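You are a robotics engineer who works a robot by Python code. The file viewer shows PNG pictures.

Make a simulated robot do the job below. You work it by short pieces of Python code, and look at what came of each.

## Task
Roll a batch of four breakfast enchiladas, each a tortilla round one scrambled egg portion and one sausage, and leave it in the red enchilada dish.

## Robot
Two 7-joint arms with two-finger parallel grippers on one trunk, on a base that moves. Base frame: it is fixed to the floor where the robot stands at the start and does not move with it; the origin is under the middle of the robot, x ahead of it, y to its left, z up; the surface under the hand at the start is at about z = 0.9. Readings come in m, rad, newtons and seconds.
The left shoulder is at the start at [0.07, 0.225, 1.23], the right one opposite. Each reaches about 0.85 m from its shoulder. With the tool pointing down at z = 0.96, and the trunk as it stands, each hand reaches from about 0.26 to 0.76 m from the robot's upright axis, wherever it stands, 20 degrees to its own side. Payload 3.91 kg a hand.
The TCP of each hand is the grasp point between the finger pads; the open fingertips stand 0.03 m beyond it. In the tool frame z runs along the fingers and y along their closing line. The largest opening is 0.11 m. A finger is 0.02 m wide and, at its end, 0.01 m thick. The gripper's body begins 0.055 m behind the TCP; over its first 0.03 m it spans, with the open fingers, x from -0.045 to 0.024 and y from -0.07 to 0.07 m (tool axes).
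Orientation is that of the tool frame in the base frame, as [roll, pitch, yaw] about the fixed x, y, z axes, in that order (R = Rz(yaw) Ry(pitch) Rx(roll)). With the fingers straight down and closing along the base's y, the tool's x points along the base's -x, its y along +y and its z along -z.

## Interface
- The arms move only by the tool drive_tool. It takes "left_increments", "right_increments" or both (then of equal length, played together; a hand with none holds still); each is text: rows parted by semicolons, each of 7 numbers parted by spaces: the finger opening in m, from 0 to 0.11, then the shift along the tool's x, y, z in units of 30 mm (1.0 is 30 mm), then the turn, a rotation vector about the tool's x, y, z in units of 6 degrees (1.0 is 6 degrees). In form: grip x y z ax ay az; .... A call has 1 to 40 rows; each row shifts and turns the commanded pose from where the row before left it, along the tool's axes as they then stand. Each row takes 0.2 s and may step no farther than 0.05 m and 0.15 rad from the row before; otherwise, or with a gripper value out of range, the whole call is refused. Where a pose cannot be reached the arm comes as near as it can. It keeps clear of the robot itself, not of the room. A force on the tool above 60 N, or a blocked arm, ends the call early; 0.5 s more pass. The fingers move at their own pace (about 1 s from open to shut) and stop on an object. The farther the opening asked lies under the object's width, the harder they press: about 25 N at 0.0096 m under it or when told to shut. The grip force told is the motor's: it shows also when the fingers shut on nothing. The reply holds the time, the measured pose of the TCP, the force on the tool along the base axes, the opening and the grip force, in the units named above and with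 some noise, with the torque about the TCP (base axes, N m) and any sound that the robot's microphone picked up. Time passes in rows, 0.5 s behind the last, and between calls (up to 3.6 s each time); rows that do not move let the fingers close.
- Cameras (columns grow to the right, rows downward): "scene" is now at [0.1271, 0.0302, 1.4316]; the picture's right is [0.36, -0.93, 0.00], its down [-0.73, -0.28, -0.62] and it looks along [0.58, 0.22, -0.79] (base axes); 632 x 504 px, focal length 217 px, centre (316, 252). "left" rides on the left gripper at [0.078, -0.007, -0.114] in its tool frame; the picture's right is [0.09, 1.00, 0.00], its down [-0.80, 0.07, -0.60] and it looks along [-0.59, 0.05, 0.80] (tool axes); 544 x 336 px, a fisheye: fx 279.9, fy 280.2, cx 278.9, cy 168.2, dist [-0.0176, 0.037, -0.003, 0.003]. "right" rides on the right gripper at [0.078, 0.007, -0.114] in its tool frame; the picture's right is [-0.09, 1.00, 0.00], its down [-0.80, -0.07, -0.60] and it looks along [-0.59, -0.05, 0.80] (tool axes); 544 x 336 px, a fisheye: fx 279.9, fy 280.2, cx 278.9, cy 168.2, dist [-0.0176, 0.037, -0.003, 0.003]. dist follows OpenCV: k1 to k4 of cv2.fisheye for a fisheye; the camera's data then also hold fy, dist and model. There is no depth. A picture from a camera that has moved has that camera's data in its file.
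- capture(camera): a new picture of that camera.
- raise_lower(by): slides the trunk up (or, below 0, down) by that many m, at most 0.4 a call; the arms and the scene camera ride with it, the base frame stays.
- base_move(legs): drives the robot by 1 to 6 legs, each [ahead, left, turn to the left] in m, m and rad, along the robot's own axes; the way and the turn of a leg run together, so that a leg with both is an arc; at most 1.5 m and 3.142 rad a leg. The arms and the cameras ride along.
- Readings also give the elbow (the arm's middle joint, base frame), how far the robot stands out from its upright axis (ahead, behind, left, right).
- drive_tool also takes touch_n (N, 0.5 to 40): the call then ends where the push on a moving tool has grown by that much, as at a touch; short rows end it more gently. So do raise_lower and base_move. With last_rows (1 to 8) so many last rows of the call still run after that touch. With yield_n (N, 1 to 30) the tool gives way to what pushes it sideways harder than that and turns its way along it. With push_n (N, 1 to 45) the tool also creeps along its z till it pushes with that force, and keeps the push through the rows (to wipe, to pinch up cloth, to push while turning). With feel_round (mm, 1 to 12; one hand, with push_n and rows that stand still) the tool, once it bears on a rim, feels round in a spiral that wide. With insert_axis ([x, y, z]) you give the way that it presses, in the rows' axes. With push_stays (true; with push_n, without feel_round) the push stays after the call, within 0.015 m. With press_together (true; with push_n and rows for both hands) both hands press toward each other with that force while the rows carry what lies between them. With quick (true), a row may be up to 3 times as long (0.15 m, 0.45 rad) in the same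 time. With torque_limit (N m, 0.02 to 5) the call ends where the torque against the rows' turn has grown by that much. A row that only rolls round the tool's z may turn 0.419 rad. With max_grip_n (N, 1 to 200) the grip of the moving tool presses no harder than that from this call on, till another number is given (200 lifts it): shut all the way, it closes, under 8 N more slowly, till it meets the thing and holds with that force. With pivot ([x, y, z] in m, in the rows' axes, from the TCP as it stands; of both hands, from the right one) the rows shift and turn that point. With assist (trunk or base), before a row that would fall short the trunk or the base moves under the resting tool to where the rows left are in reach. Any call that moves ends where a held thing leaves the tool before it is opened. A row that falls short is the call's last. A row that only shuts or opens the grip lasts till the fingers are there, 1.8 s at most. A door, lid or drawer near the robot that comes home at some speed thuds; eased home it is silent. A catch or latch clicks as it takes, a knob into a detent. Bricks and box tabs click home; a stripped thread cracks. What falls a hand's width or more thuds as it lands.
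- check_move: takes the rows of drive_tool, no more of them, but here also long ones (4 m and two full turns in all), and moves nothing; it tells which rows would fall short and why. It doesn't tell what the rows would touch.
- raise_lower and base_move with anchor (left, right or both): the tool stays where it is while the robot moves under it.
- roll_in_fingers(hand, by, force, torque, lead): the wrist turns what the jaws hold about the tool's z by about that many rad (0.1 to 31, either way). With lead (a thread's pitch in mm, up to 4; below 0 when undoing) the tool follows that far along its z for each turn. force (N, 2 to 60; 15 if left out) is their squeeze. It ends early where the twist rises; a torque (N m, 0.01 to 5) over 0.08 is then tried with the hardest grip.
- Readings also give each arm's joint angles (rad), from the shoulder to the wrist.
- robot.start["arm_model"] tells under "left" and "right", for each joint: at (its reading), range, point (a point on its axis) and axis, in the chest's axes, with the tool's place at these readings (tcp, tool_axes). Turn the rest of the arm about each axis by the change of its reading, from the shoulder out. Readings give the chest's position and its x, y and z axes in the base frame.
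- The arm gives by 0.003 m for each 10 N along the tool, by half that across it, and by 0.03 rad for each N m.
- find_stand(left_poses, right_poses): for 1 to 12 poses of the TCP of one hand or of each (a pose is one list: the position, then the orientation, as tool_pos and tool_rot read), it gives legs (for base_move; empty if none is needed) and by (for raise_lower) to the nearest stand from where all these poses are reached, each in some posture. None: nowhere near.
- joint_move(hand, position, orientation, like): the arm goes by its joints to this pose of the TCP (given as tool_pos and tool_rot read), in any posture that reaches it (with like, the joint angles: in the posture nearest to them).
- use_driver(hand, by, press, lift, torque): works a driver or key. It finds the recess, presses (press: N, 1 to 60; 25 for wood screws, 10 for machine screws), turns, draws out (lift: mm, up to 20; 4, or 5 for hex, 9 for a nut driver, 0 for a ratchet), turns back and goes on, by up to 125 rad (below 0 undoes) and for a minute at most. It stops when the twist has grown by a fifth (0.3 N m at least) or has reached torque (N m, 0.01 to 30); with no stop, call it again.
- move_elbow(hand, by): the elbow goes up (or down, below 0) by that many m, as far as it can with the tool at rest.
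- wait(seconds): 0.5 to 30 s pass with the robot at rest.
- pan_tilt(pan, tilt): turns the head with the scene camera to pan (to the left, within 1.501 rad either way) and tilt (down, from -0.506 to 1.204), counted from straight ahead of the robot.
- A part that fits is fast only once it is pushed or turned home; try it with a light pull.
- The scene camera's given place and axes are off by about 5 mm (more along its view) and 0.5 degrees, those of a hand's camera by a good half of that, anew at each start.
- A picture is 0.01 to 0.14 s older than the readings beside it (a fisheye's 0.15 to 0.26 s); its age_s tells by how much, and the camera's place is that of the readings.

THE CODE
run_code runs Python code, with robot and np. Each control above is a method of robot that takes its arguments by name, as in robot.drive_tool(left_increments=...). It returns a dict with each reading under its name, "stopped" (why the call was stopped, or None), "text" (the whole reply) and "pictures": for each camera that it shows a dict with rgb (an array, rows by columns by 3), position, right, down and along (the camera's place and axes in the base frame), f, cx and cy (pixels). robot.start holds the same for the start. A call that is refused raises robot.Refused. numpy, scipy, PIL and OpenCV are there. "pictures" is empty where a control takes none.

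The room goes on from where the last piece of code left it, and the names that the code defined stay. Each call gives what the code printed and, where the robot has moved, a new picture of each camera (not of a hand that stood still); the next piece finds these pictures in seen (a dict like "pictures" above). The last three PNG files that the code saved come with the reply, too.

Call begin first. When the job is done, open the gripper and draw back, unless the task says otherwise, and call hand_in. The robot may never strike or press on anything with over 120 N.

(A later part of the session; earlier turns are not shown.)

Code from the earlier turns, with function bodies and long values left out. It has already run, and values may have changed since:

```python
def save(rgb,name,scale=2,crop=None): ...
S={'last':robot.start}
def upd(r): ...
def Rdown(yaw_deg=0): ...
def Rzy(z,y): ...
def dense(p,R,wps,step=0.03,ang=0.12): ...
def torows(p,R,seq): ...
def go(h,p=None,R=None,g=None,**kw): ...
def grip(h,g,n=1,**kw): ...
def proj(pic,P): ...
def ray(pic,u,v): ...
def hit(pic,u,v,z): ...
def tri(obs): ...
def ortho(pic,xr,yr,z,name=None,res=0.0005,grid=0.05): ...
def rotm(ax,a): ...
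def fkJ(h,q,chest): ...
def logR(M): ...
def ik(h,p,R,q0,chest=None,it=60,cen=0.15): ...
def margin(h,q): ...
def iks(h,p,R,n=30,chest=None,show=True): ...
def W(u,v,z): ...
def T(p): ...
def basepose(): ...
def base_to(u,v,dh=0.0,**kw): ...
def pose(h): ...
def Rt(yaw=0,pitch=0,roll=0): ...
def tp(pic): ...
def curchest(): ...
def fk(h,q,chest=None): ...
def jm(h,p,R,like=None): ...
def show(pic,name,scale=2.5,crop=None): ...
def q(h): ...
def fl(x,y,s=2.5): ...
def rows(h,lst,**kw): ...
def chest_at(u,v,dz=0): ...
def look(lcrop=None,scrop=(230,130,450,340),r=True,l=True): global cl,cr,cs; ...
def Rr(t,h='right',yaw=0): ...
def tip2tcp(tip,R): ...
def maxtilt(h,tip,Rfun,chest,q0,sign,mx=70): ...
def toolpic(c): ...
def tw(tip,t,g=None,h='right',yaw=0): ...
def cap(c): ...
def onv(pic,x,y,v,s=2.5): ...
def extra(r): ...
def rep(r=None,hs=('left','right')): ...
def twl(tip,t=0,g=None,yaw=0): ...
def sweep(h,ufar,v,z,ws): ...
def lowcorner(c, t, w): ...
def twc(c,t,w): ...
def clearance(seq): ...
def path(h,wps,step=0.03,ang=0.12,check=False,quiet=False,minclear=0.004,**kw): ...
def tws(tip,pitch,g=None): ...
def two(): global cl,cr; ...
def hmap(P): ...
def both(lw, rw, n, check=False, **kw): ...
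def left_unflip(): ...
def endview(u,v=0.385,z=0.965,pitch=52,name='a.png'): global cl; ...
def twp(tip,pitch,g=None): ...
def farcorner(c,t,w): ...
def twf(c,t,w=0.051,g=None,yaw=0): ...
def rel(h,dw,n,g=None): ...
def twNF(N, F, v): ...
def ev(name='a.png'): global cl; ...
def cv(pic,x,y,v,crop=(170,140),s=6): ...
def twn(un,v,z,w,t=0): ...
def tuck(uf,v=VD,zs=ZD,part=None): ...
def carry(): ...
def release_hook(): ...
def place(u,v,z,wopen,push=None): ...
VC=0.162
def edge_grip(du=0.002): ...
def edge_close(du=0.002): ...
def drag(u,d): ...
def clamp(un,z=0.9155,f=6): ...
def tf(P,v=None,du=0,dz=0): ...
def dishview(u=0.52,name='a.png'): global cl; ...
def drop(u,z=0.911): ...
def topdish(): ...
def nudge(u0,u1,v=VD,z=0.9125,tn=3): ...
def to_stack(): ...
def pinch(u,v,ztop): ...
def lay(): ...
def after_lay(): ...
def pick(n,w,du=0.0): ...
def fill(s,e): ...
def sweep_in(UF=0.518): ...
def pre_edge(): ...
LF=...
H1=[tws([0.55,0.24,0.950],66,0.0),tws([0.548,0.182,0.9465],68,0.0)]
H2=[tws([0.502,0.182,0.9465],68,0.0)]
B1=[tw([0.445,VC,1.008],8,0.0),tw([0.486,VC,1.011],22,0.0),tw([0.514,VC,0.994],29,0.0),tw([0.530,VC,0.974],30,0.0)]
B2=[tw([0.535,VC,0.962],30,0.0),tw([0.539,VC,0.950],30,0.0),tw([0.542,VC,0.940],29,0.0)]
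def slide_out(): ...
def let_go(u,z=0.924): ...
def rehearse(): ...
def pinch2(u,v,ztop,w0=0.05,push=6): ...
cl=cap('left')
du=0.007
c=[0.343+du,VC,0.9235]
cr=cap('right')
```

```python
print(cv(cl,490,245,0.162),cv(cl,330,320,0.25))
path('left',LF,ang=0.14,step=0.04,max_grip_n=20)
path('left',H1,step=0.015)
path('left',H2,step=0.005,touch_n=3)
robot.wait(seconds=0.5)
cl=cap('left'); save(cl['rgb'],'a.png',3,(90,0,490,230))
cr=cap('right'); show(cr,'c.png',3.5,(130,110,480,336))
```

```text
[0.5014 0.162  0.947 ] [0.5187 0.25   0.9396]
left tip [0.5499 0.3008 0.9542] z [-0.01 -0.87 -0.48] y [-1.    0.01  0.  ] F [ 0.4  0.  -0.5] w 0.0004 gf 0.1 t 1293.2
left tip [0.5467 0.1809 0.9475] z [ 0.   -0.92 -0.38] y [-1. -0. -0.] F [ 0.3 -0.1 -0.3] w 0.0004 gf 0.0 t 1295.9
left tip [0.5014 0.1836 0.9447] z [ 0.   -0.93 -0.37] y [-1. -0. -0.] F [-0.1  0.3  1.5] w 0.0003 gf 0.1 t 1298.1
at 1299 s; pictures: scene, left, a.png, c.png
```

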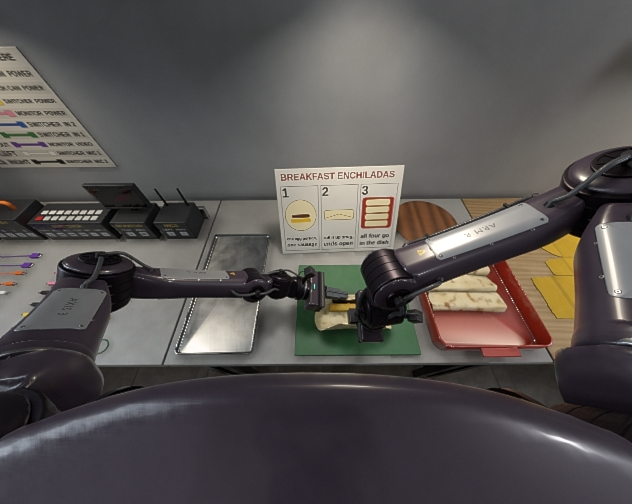

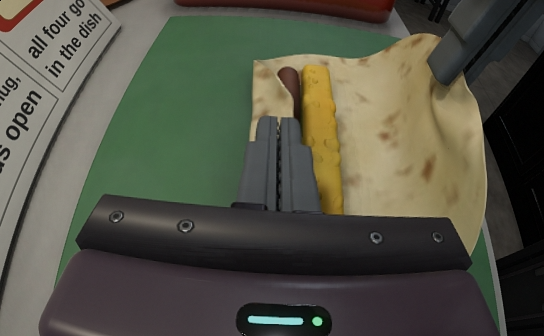

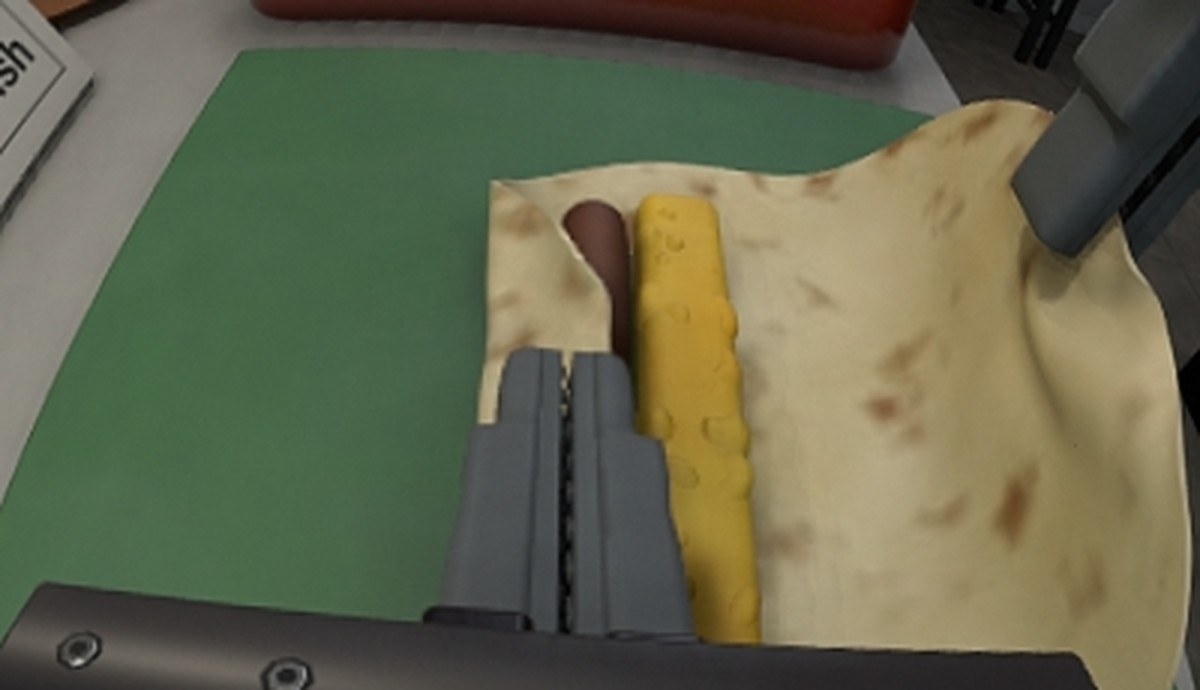

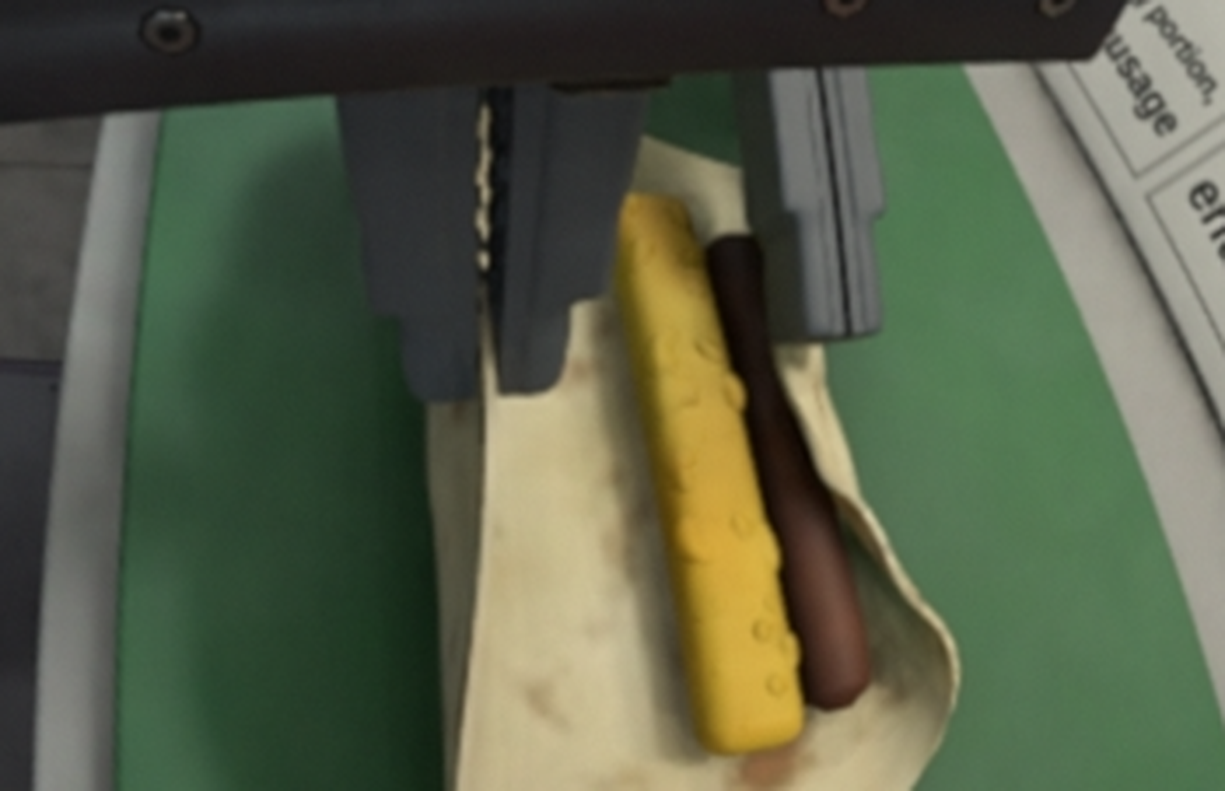

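```python
path('right',B1+[B2[0]],step=0.009)
robot.wait(seconds=0.5)
cr=cap('right'); show(cr,'c.png',3.5,(130,110,480,336))
slide_out()
```

```text
right tip [0.5365 0.1621 0.963 ] z [-0.5   0.   -0.87] y [-0.87  0.    0.5 ] F [-0.1 -0.7  0.9] w 0.0018 gf 7.6 t 1303.5
left tip [0.5024 0.3086 0.9492] z [ 0.   -0.93 -0.37] y [-1. -0. -0.] F [ 0.8 -0.7  0. ] w 0.0004 gf 0.1 t 1308.5
right tip [0.543  0.1613 0.9311] z [-0.47 -0.   -0.88] y [-0.88  0.    0.47] F [-0.4  0.3 -0.2] w 0.0018 gf 7.5 t 1308.5
left tip [0.5004 0.4415 1.039 ] z [-0. -0. -1.] y [ 1.    0.01 -0.  ] F [ 0.2 -0.4 -0.3] w 0.11 gf 0.1 t 1315.6
left tip [0.5005 0.3609 0.9471] z [-0.   -0.79 -0.62] y [ 1. -0.  0.] F [-1.1 -0.8  0.3] w 0.11 gf 0.1 t 1317.7
at 1318 s; pictures: scene, right, left, c.png, a.png, b.png
```

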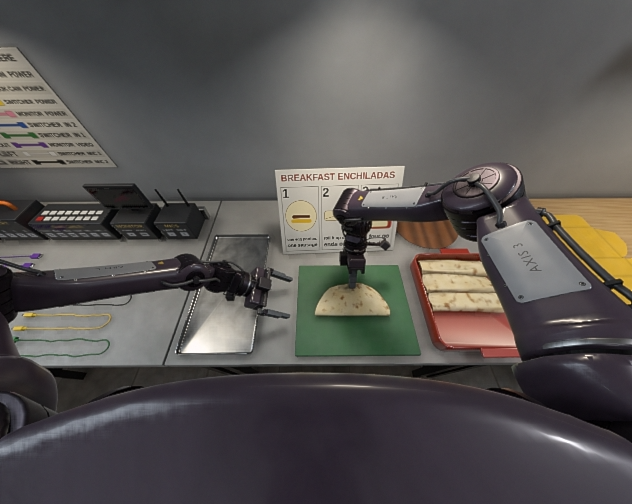

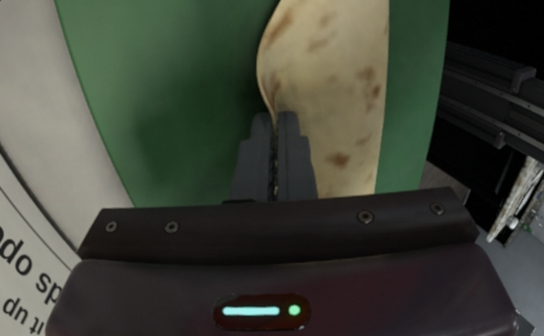

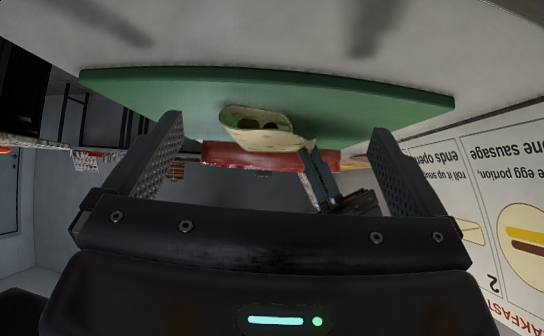

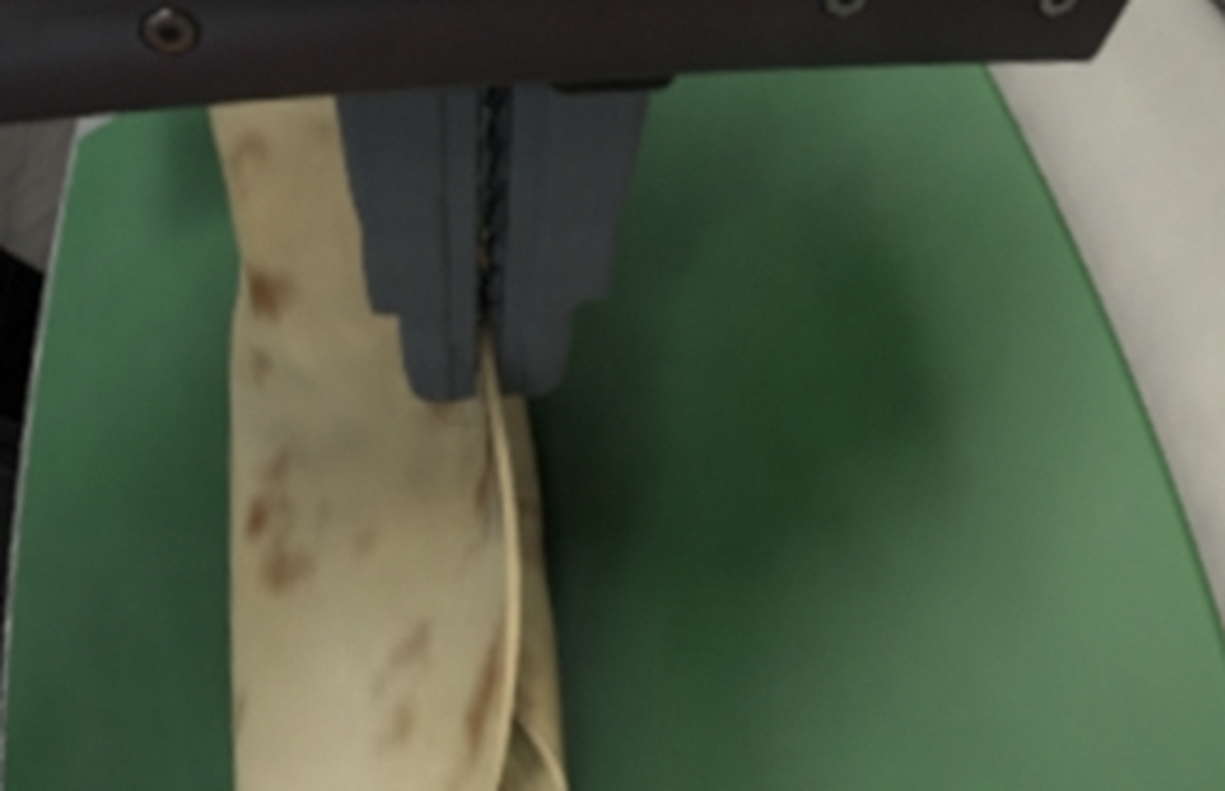

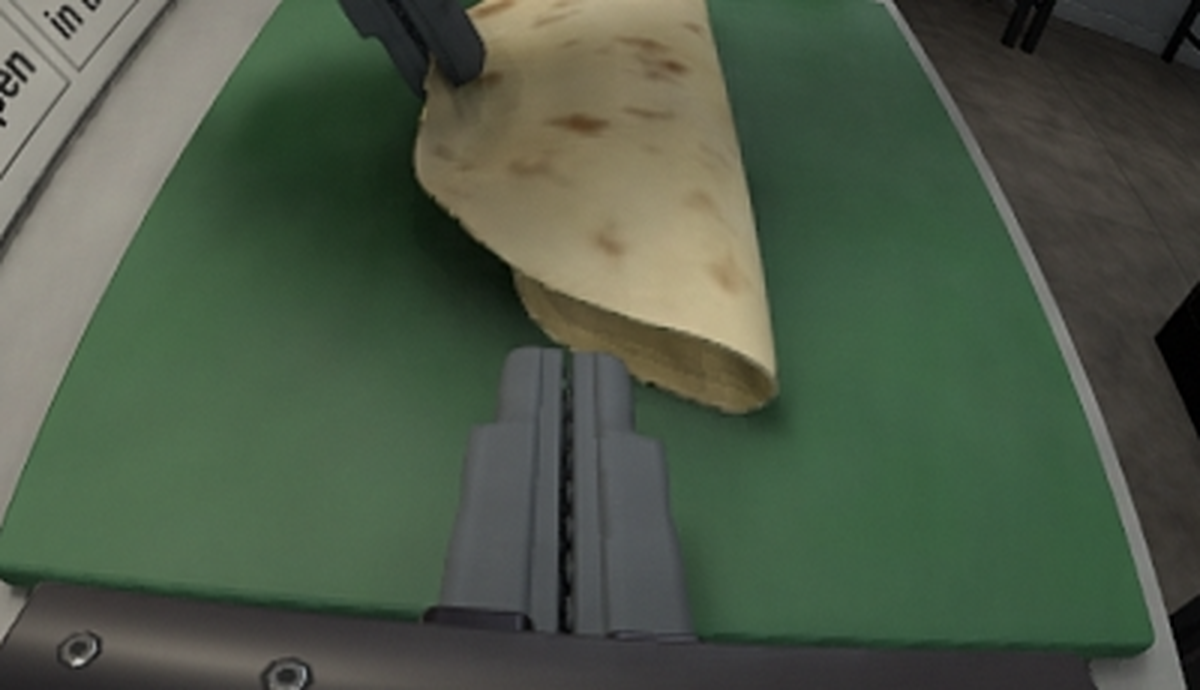

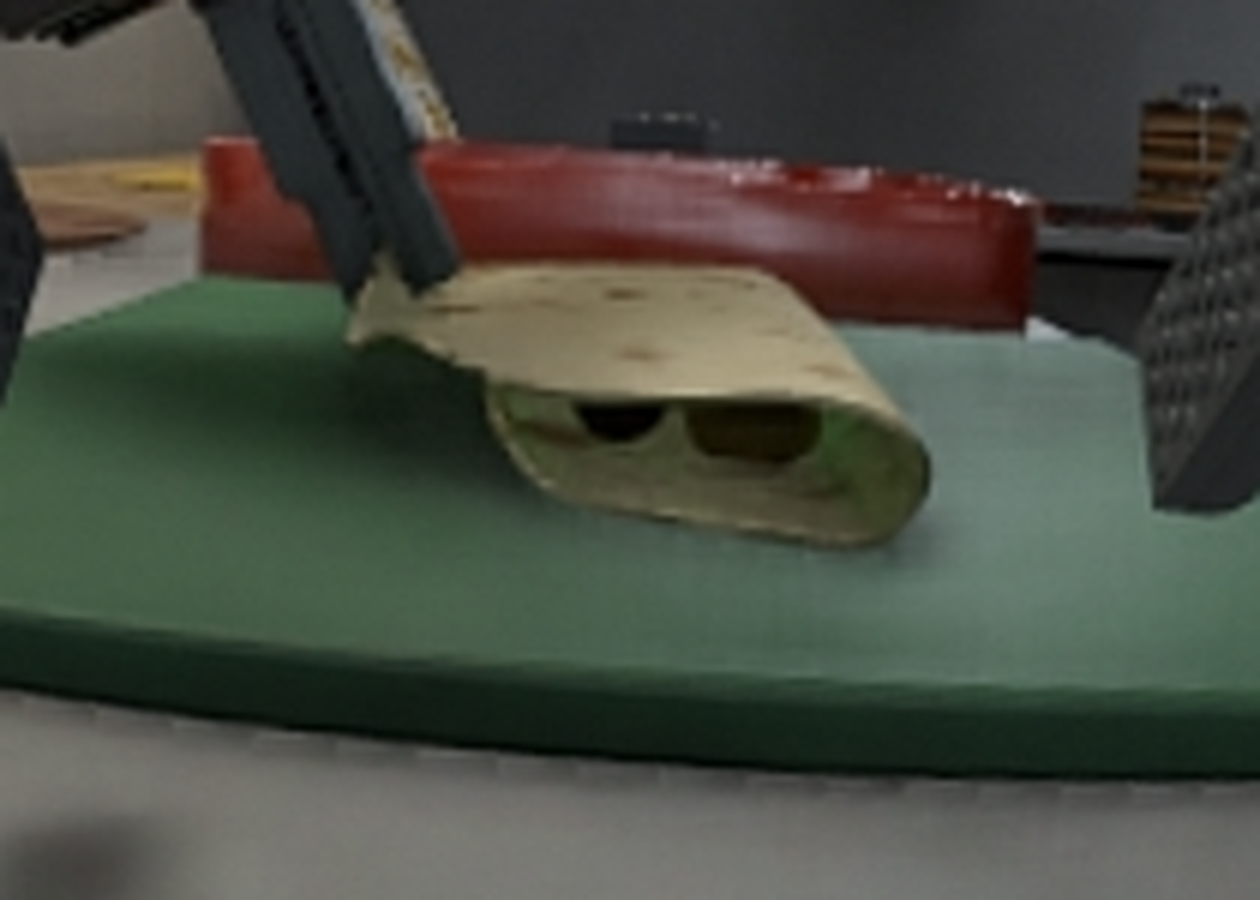

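```python
path('right',[tw([0.550,VC,0.926],27,0.0),tw([0.570,VC,0.923],22,0.0)],step=0.005)
robot.wait(seconds=0.5); ev('a.png')
path('right',[tw([0.594,VC,0.923],16,0.0)],step=0.005)
robot.wait(seconds=0.5); ev('b.png')
cr=cap('right'); show(cr,'c.png',3.5,(130,110,480,336))
```

```text
right tip [0.5695 0.1633 0.9228] z [-0.37  0.   -0.93] y [-0.93 -0.    0.37] F [-0.9 -0.  -0.4] w 0.0018 gf 7.4 t 1319.6
right tip [0.5924 0.1617 0.924 ] z [-0.28 -0.01 -0.96] y [-0.96 -0.    0.28] F [-0.4  0.6 -0.1] w 0.0018 gf 8.1 t 1321.6
at 1322 s; pictures: scene, right, a.png, b.png, c.png
```

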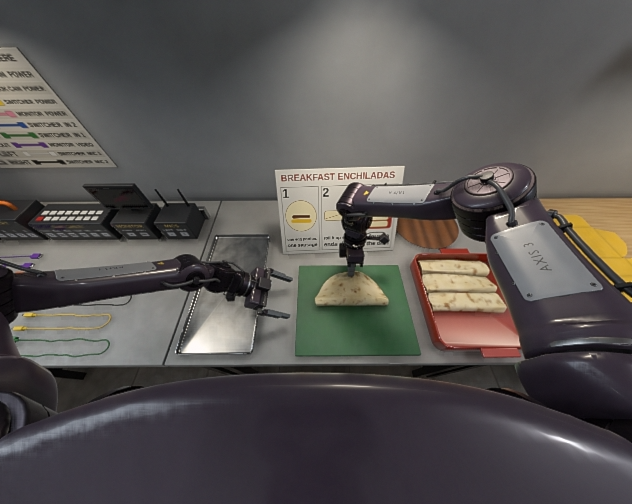

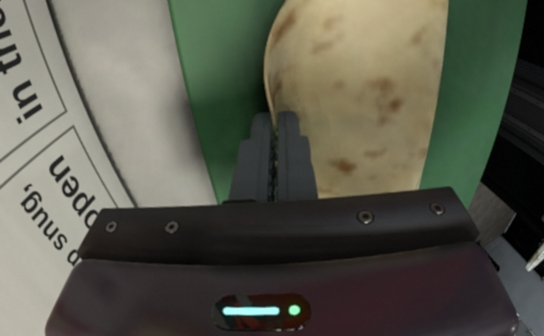

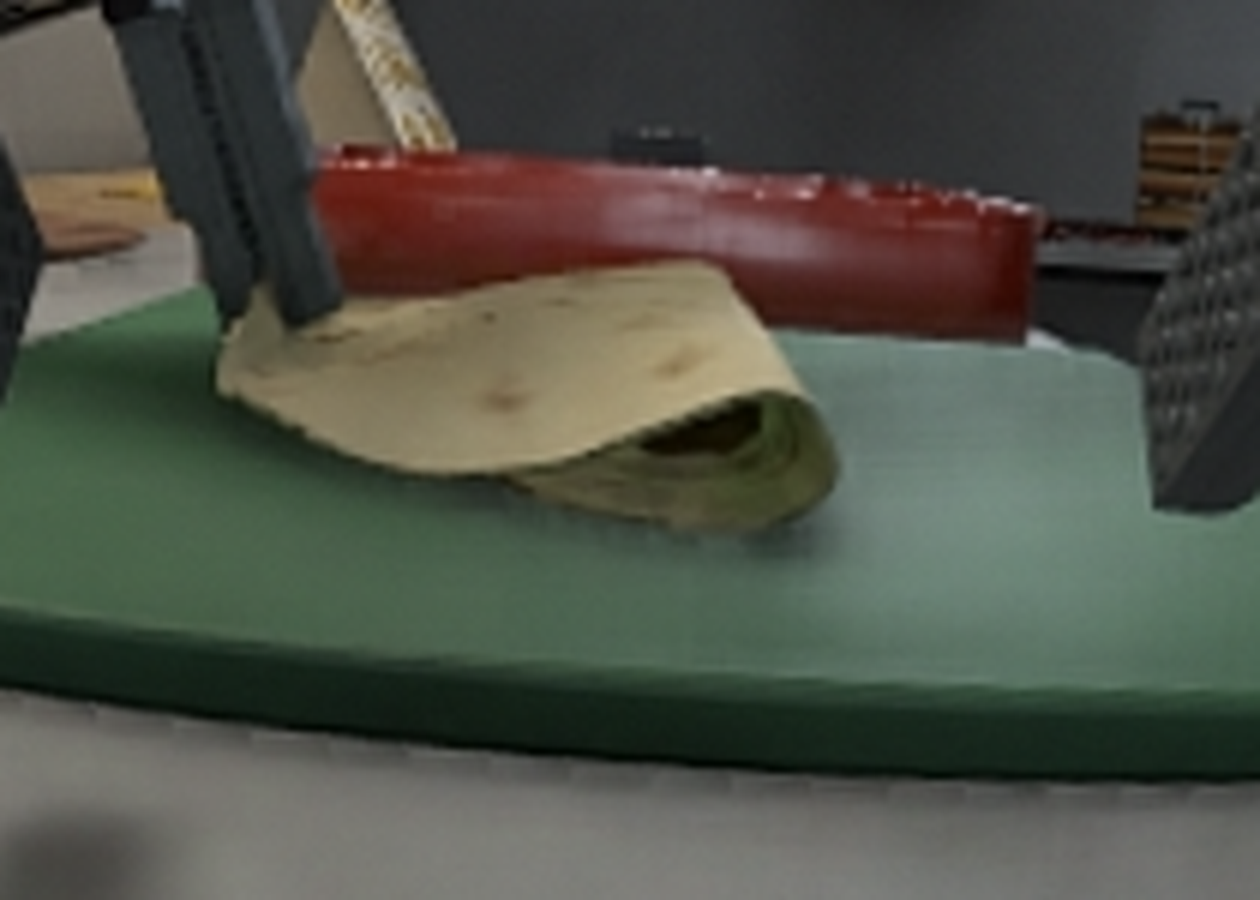

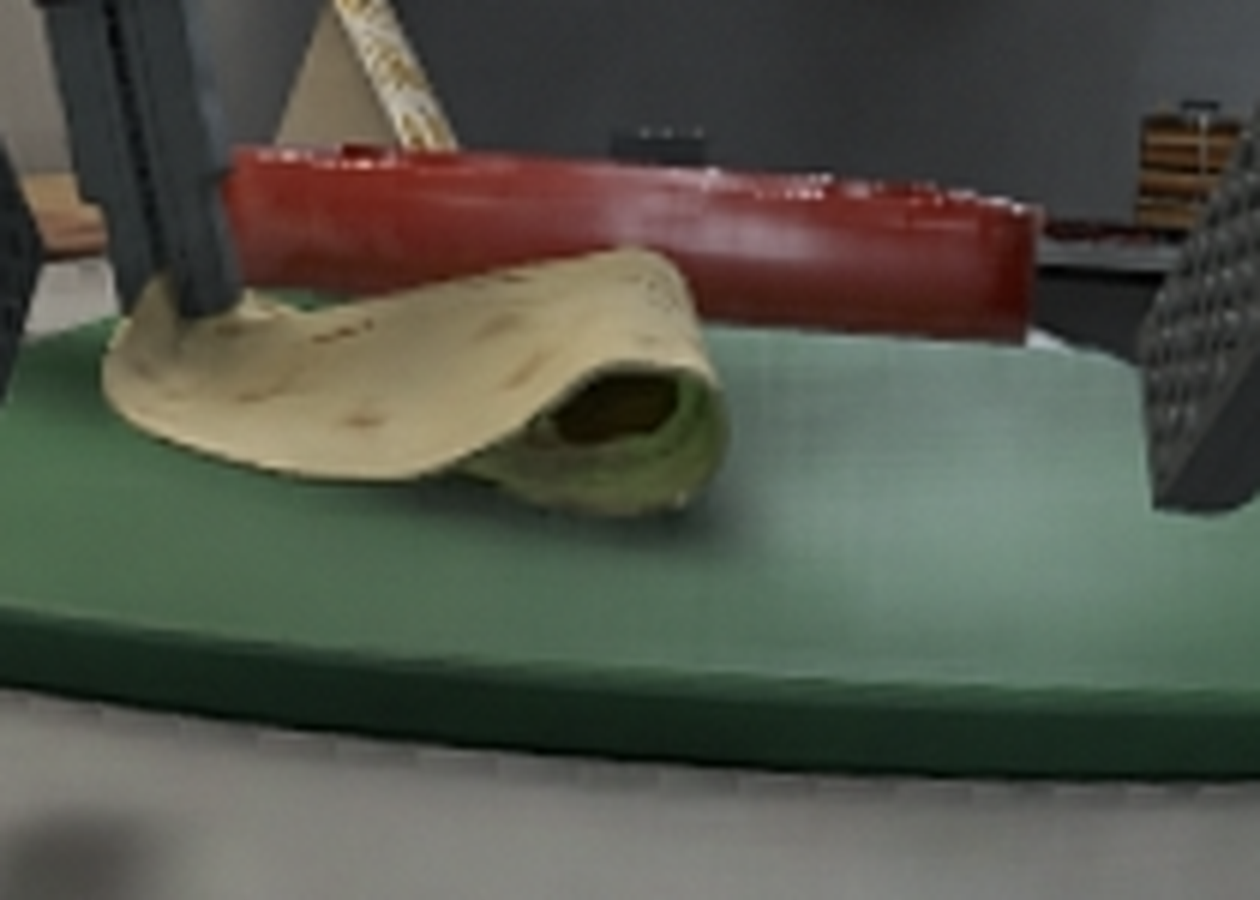

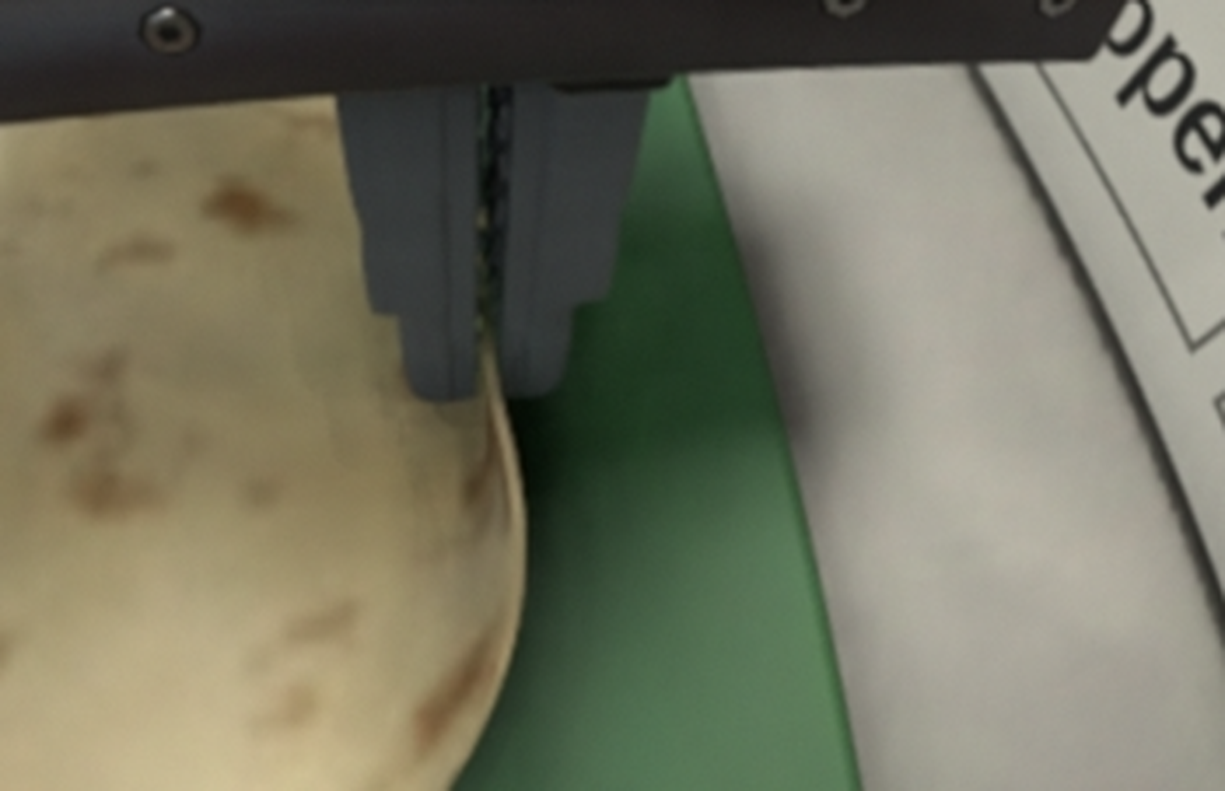

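```python
let_go(0.594)
```

```text
right tip [0.536  0.1614 0.9804] z [ 0.  0. -1.] y [-1.  0. -0.] F [0.3 0.  0.4] w 0.0849 gf 0.0 t 1325.1
at 1326 s; pictures: scene, right, b.png, c.png
```

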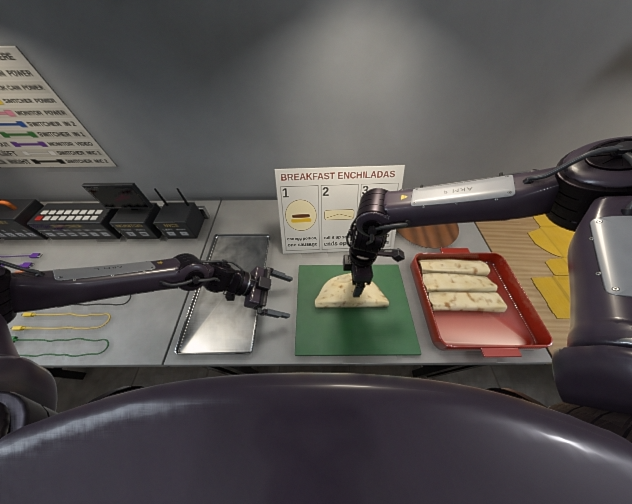

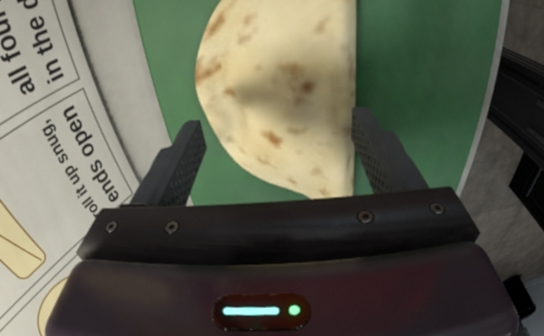

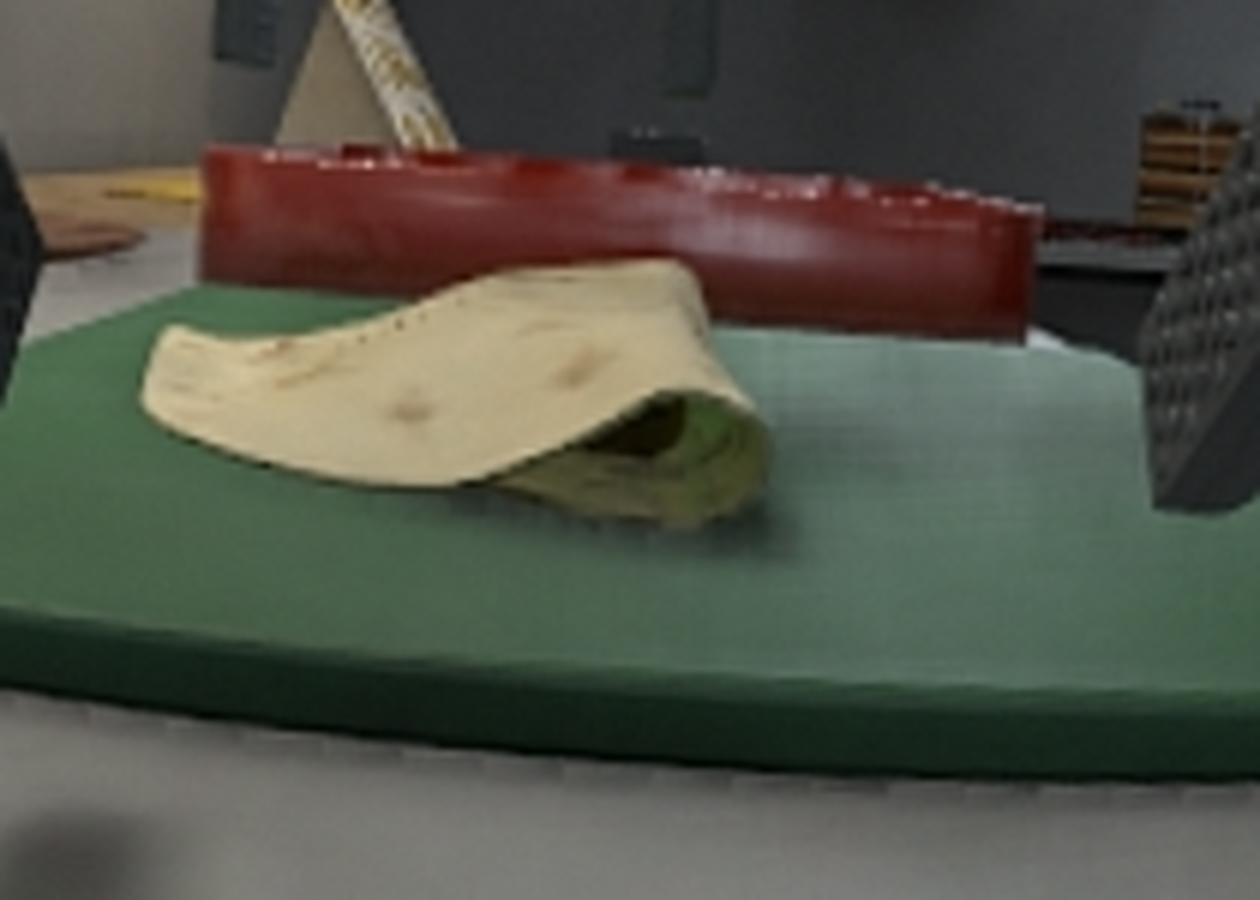

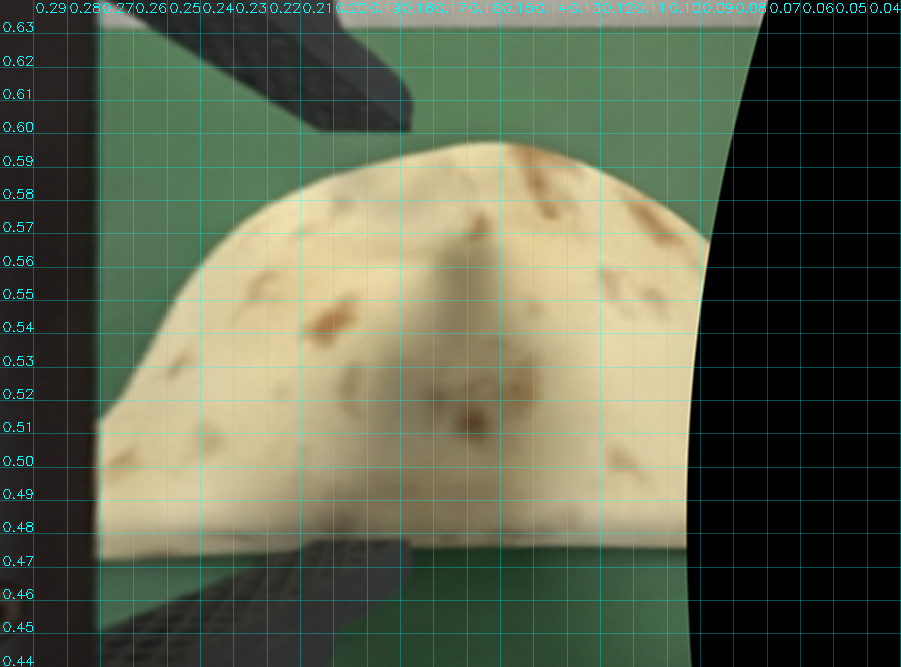

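```python
clamp(0.476,z=0.9165,f=6)
```

```text
right tip [0.5126 0.1636 0.9434] z [-0. -0. -1.] y [-1.   -0.01  0.  ] F [ 0.2  0.5 -0.1] w 0.0841 gf 0.0 t 1327.0
right tip [0.5127 0.1636 0.9435] z [-0. -0. -1.] y [-1.   -0.01  0.  ] F [ 0.6 -0.2 -0. ] w 0.0841 gf 0.0 t 1327.3
right tip [0.5134 0.1615 0.9227] z [ 0.  0. -1.] y [-1.  0. -0.] F [-1.4  0.2  0.5] w 0.0841 gf 0.0 t 1328.4
right tip [0.5121 0.161  0.915 ] z [ 0. -0. -1.] y [-1.  0. -0.] F [0.6 0.3 0. ] w 0.0841 gf 0.0 t 1329.5
right tip [0.5046 0.1627 0.9178] z [-0.01  0.   -1.  ] y [-1.   -0.    0.01] F [ 0.9  0.2 -0.4] w 0.0577 gf 0.7 t 1331.2
right tip [0.5042 0.1627 0.9177] z [-0.01 -0.   -1.  ] y [-1.   -0.    0.01] F [ 0.3 -0.   0.3] w 0.0514 gf 4.5 t 1332.7
right tip [0.5043 0.1627 0.9177] z [-0.01 -0.   -1.  ] y [-1.   -0.    0.01] F [-0.   0.2  0.1] w 0.0514 gf 5.4 t 1333.4
right tip [0.5042 0.16   0.9317] z [-0. -0. -1.] y [-1. -0.  0.] F [-0.1  0.  -0.8] w 0.0513 gf 5.4 t 1334.5
at 1335 s; pictures: scene, right, a.png, b.png, c.png
```

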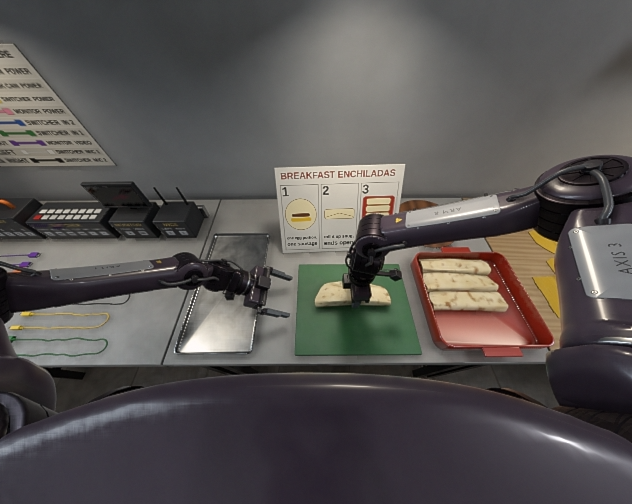

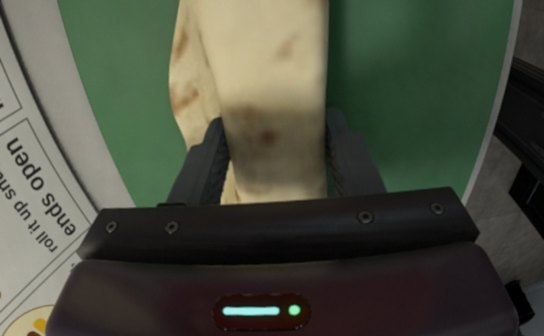

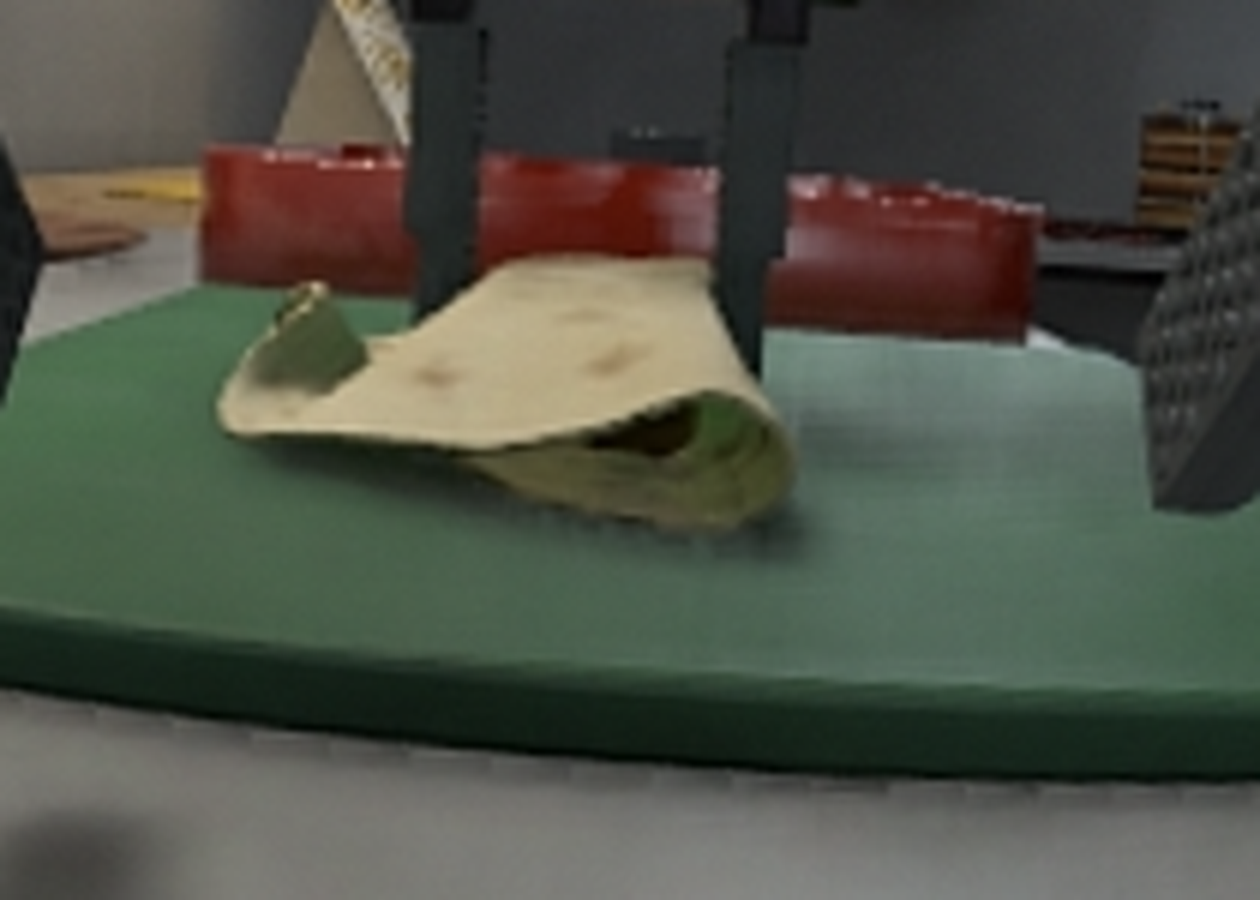

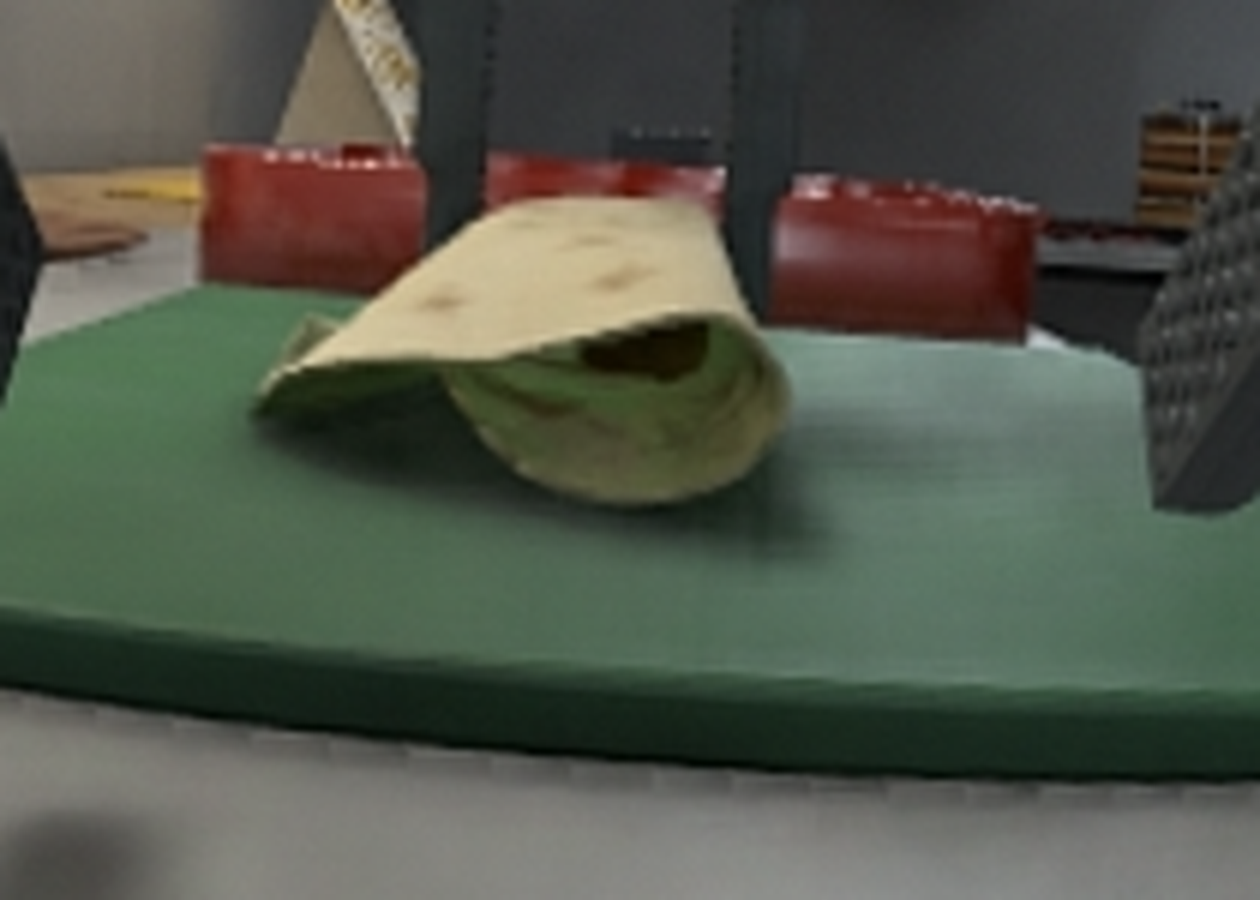

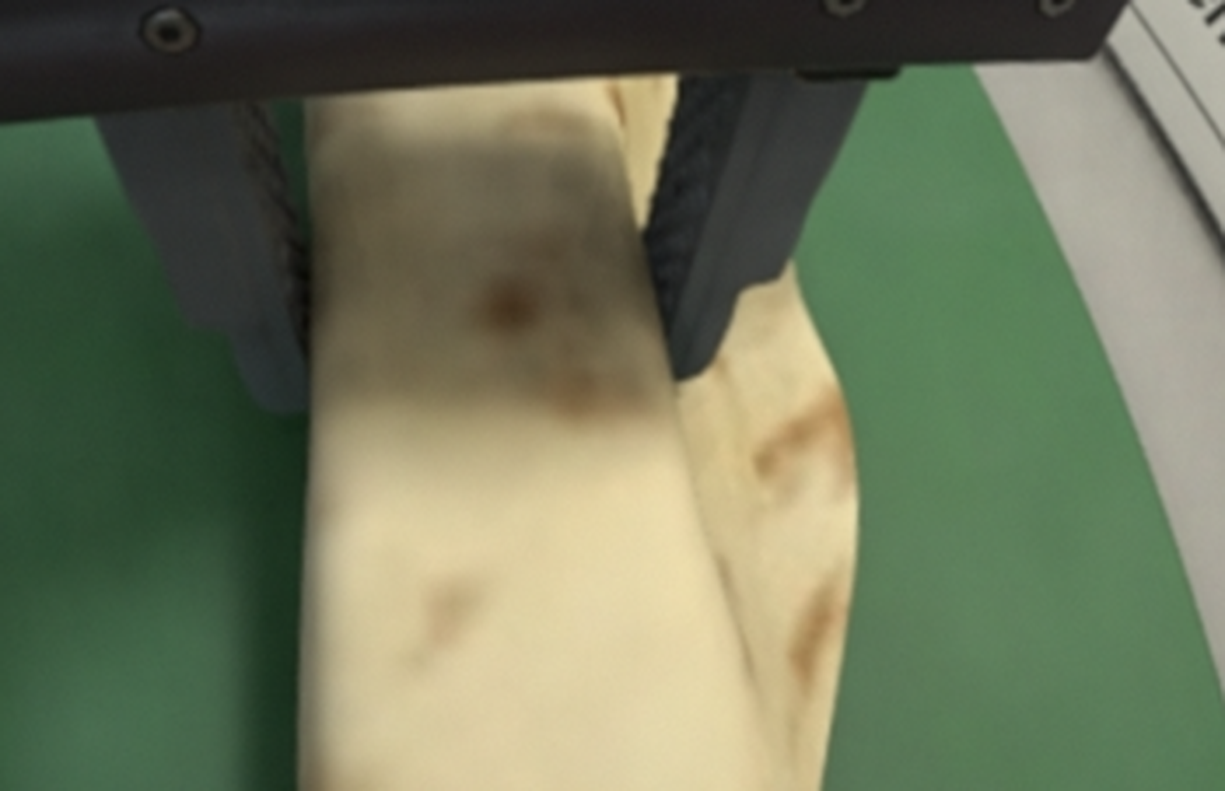

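```python
T4=[(0.372,0.985,35),(0.378,0.962,38),(0.392,0.948,38),(0.408,0.935,36),(0.425,0.924,29),(0.440,0.918,16),(0.449,0.915,4),(0.451,0.914,0)]
path('right',[tw([0.50,VC,0.96],0,0.03),tw([0.49,VC,0.985],5,0.03)],step=0.008)
path('right',tf([(0.48,0.995,22)])+tf(T4,du=0.075,dz=0.006),check=True)
path('right',tf([(0.48,0.995,22)])+tf(T4[:1],du=0.075,dz=0.006),step=0.012)
endview(0.47,0.385,0.975,52,'x.png'); show(cl,'a.png',6,(180,130,390,280))
path('right',tf(T4[1:4],du=0.075,dz=0.006),step=0.005)
robot.wait(seconds=0.5); cl=cap('left'); show(cl,'b.png',6,(180,130,390,280))
path('right',tf(T4[4:],du=0.075,dz=0.006),step=0.005)
robot.wait(seconds=0.5); cl=cap('left'); show(cl,'c.png',6,(180,130,390,280))
```

```text
right tip [0.4885 0.1625 0.9859] z [-0.08 -0.   -1.  ] y [-1.    0.01  0.08] F [ 0.2 -0.2 -1. ] w 0.0513 gf 4.5 t 1337.2
every row is in reach
right tip [0.4278 0.1643 1.0066] z [-0.58  0.   -0.82] y [-0.82 -0.    0.58] F [-0.6  0.7 -1.7] w 0.0513 gf 4.6 t 1339.3
left tip [0.4686 0.3599 0.9571] z [-0.   -0.79 -0.62] y [ 1.   -0.   -0.01] F [ 0.7 -0.1  0.2] w 0.11 gf 0.1 t 1340.4
right tip [0.4616 0.1619 0.9566] z [-0.59 -0.   -0.81] y [-0.81  0.    0.59] F [-0.2  0.4 -0.8] w 0.0513 gf 4.5 t 1344.0
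right tip [0.4999 0.1634 0.9212] z [ 0.  0. -1.] y [-1. -0. -0.] F [ 0.3 -0.2 -0.2] w 0.0514 gf 4.8 t 1347.1
at 1348 s; pictures: scene, right, left, a.png, b.png, c.png
```

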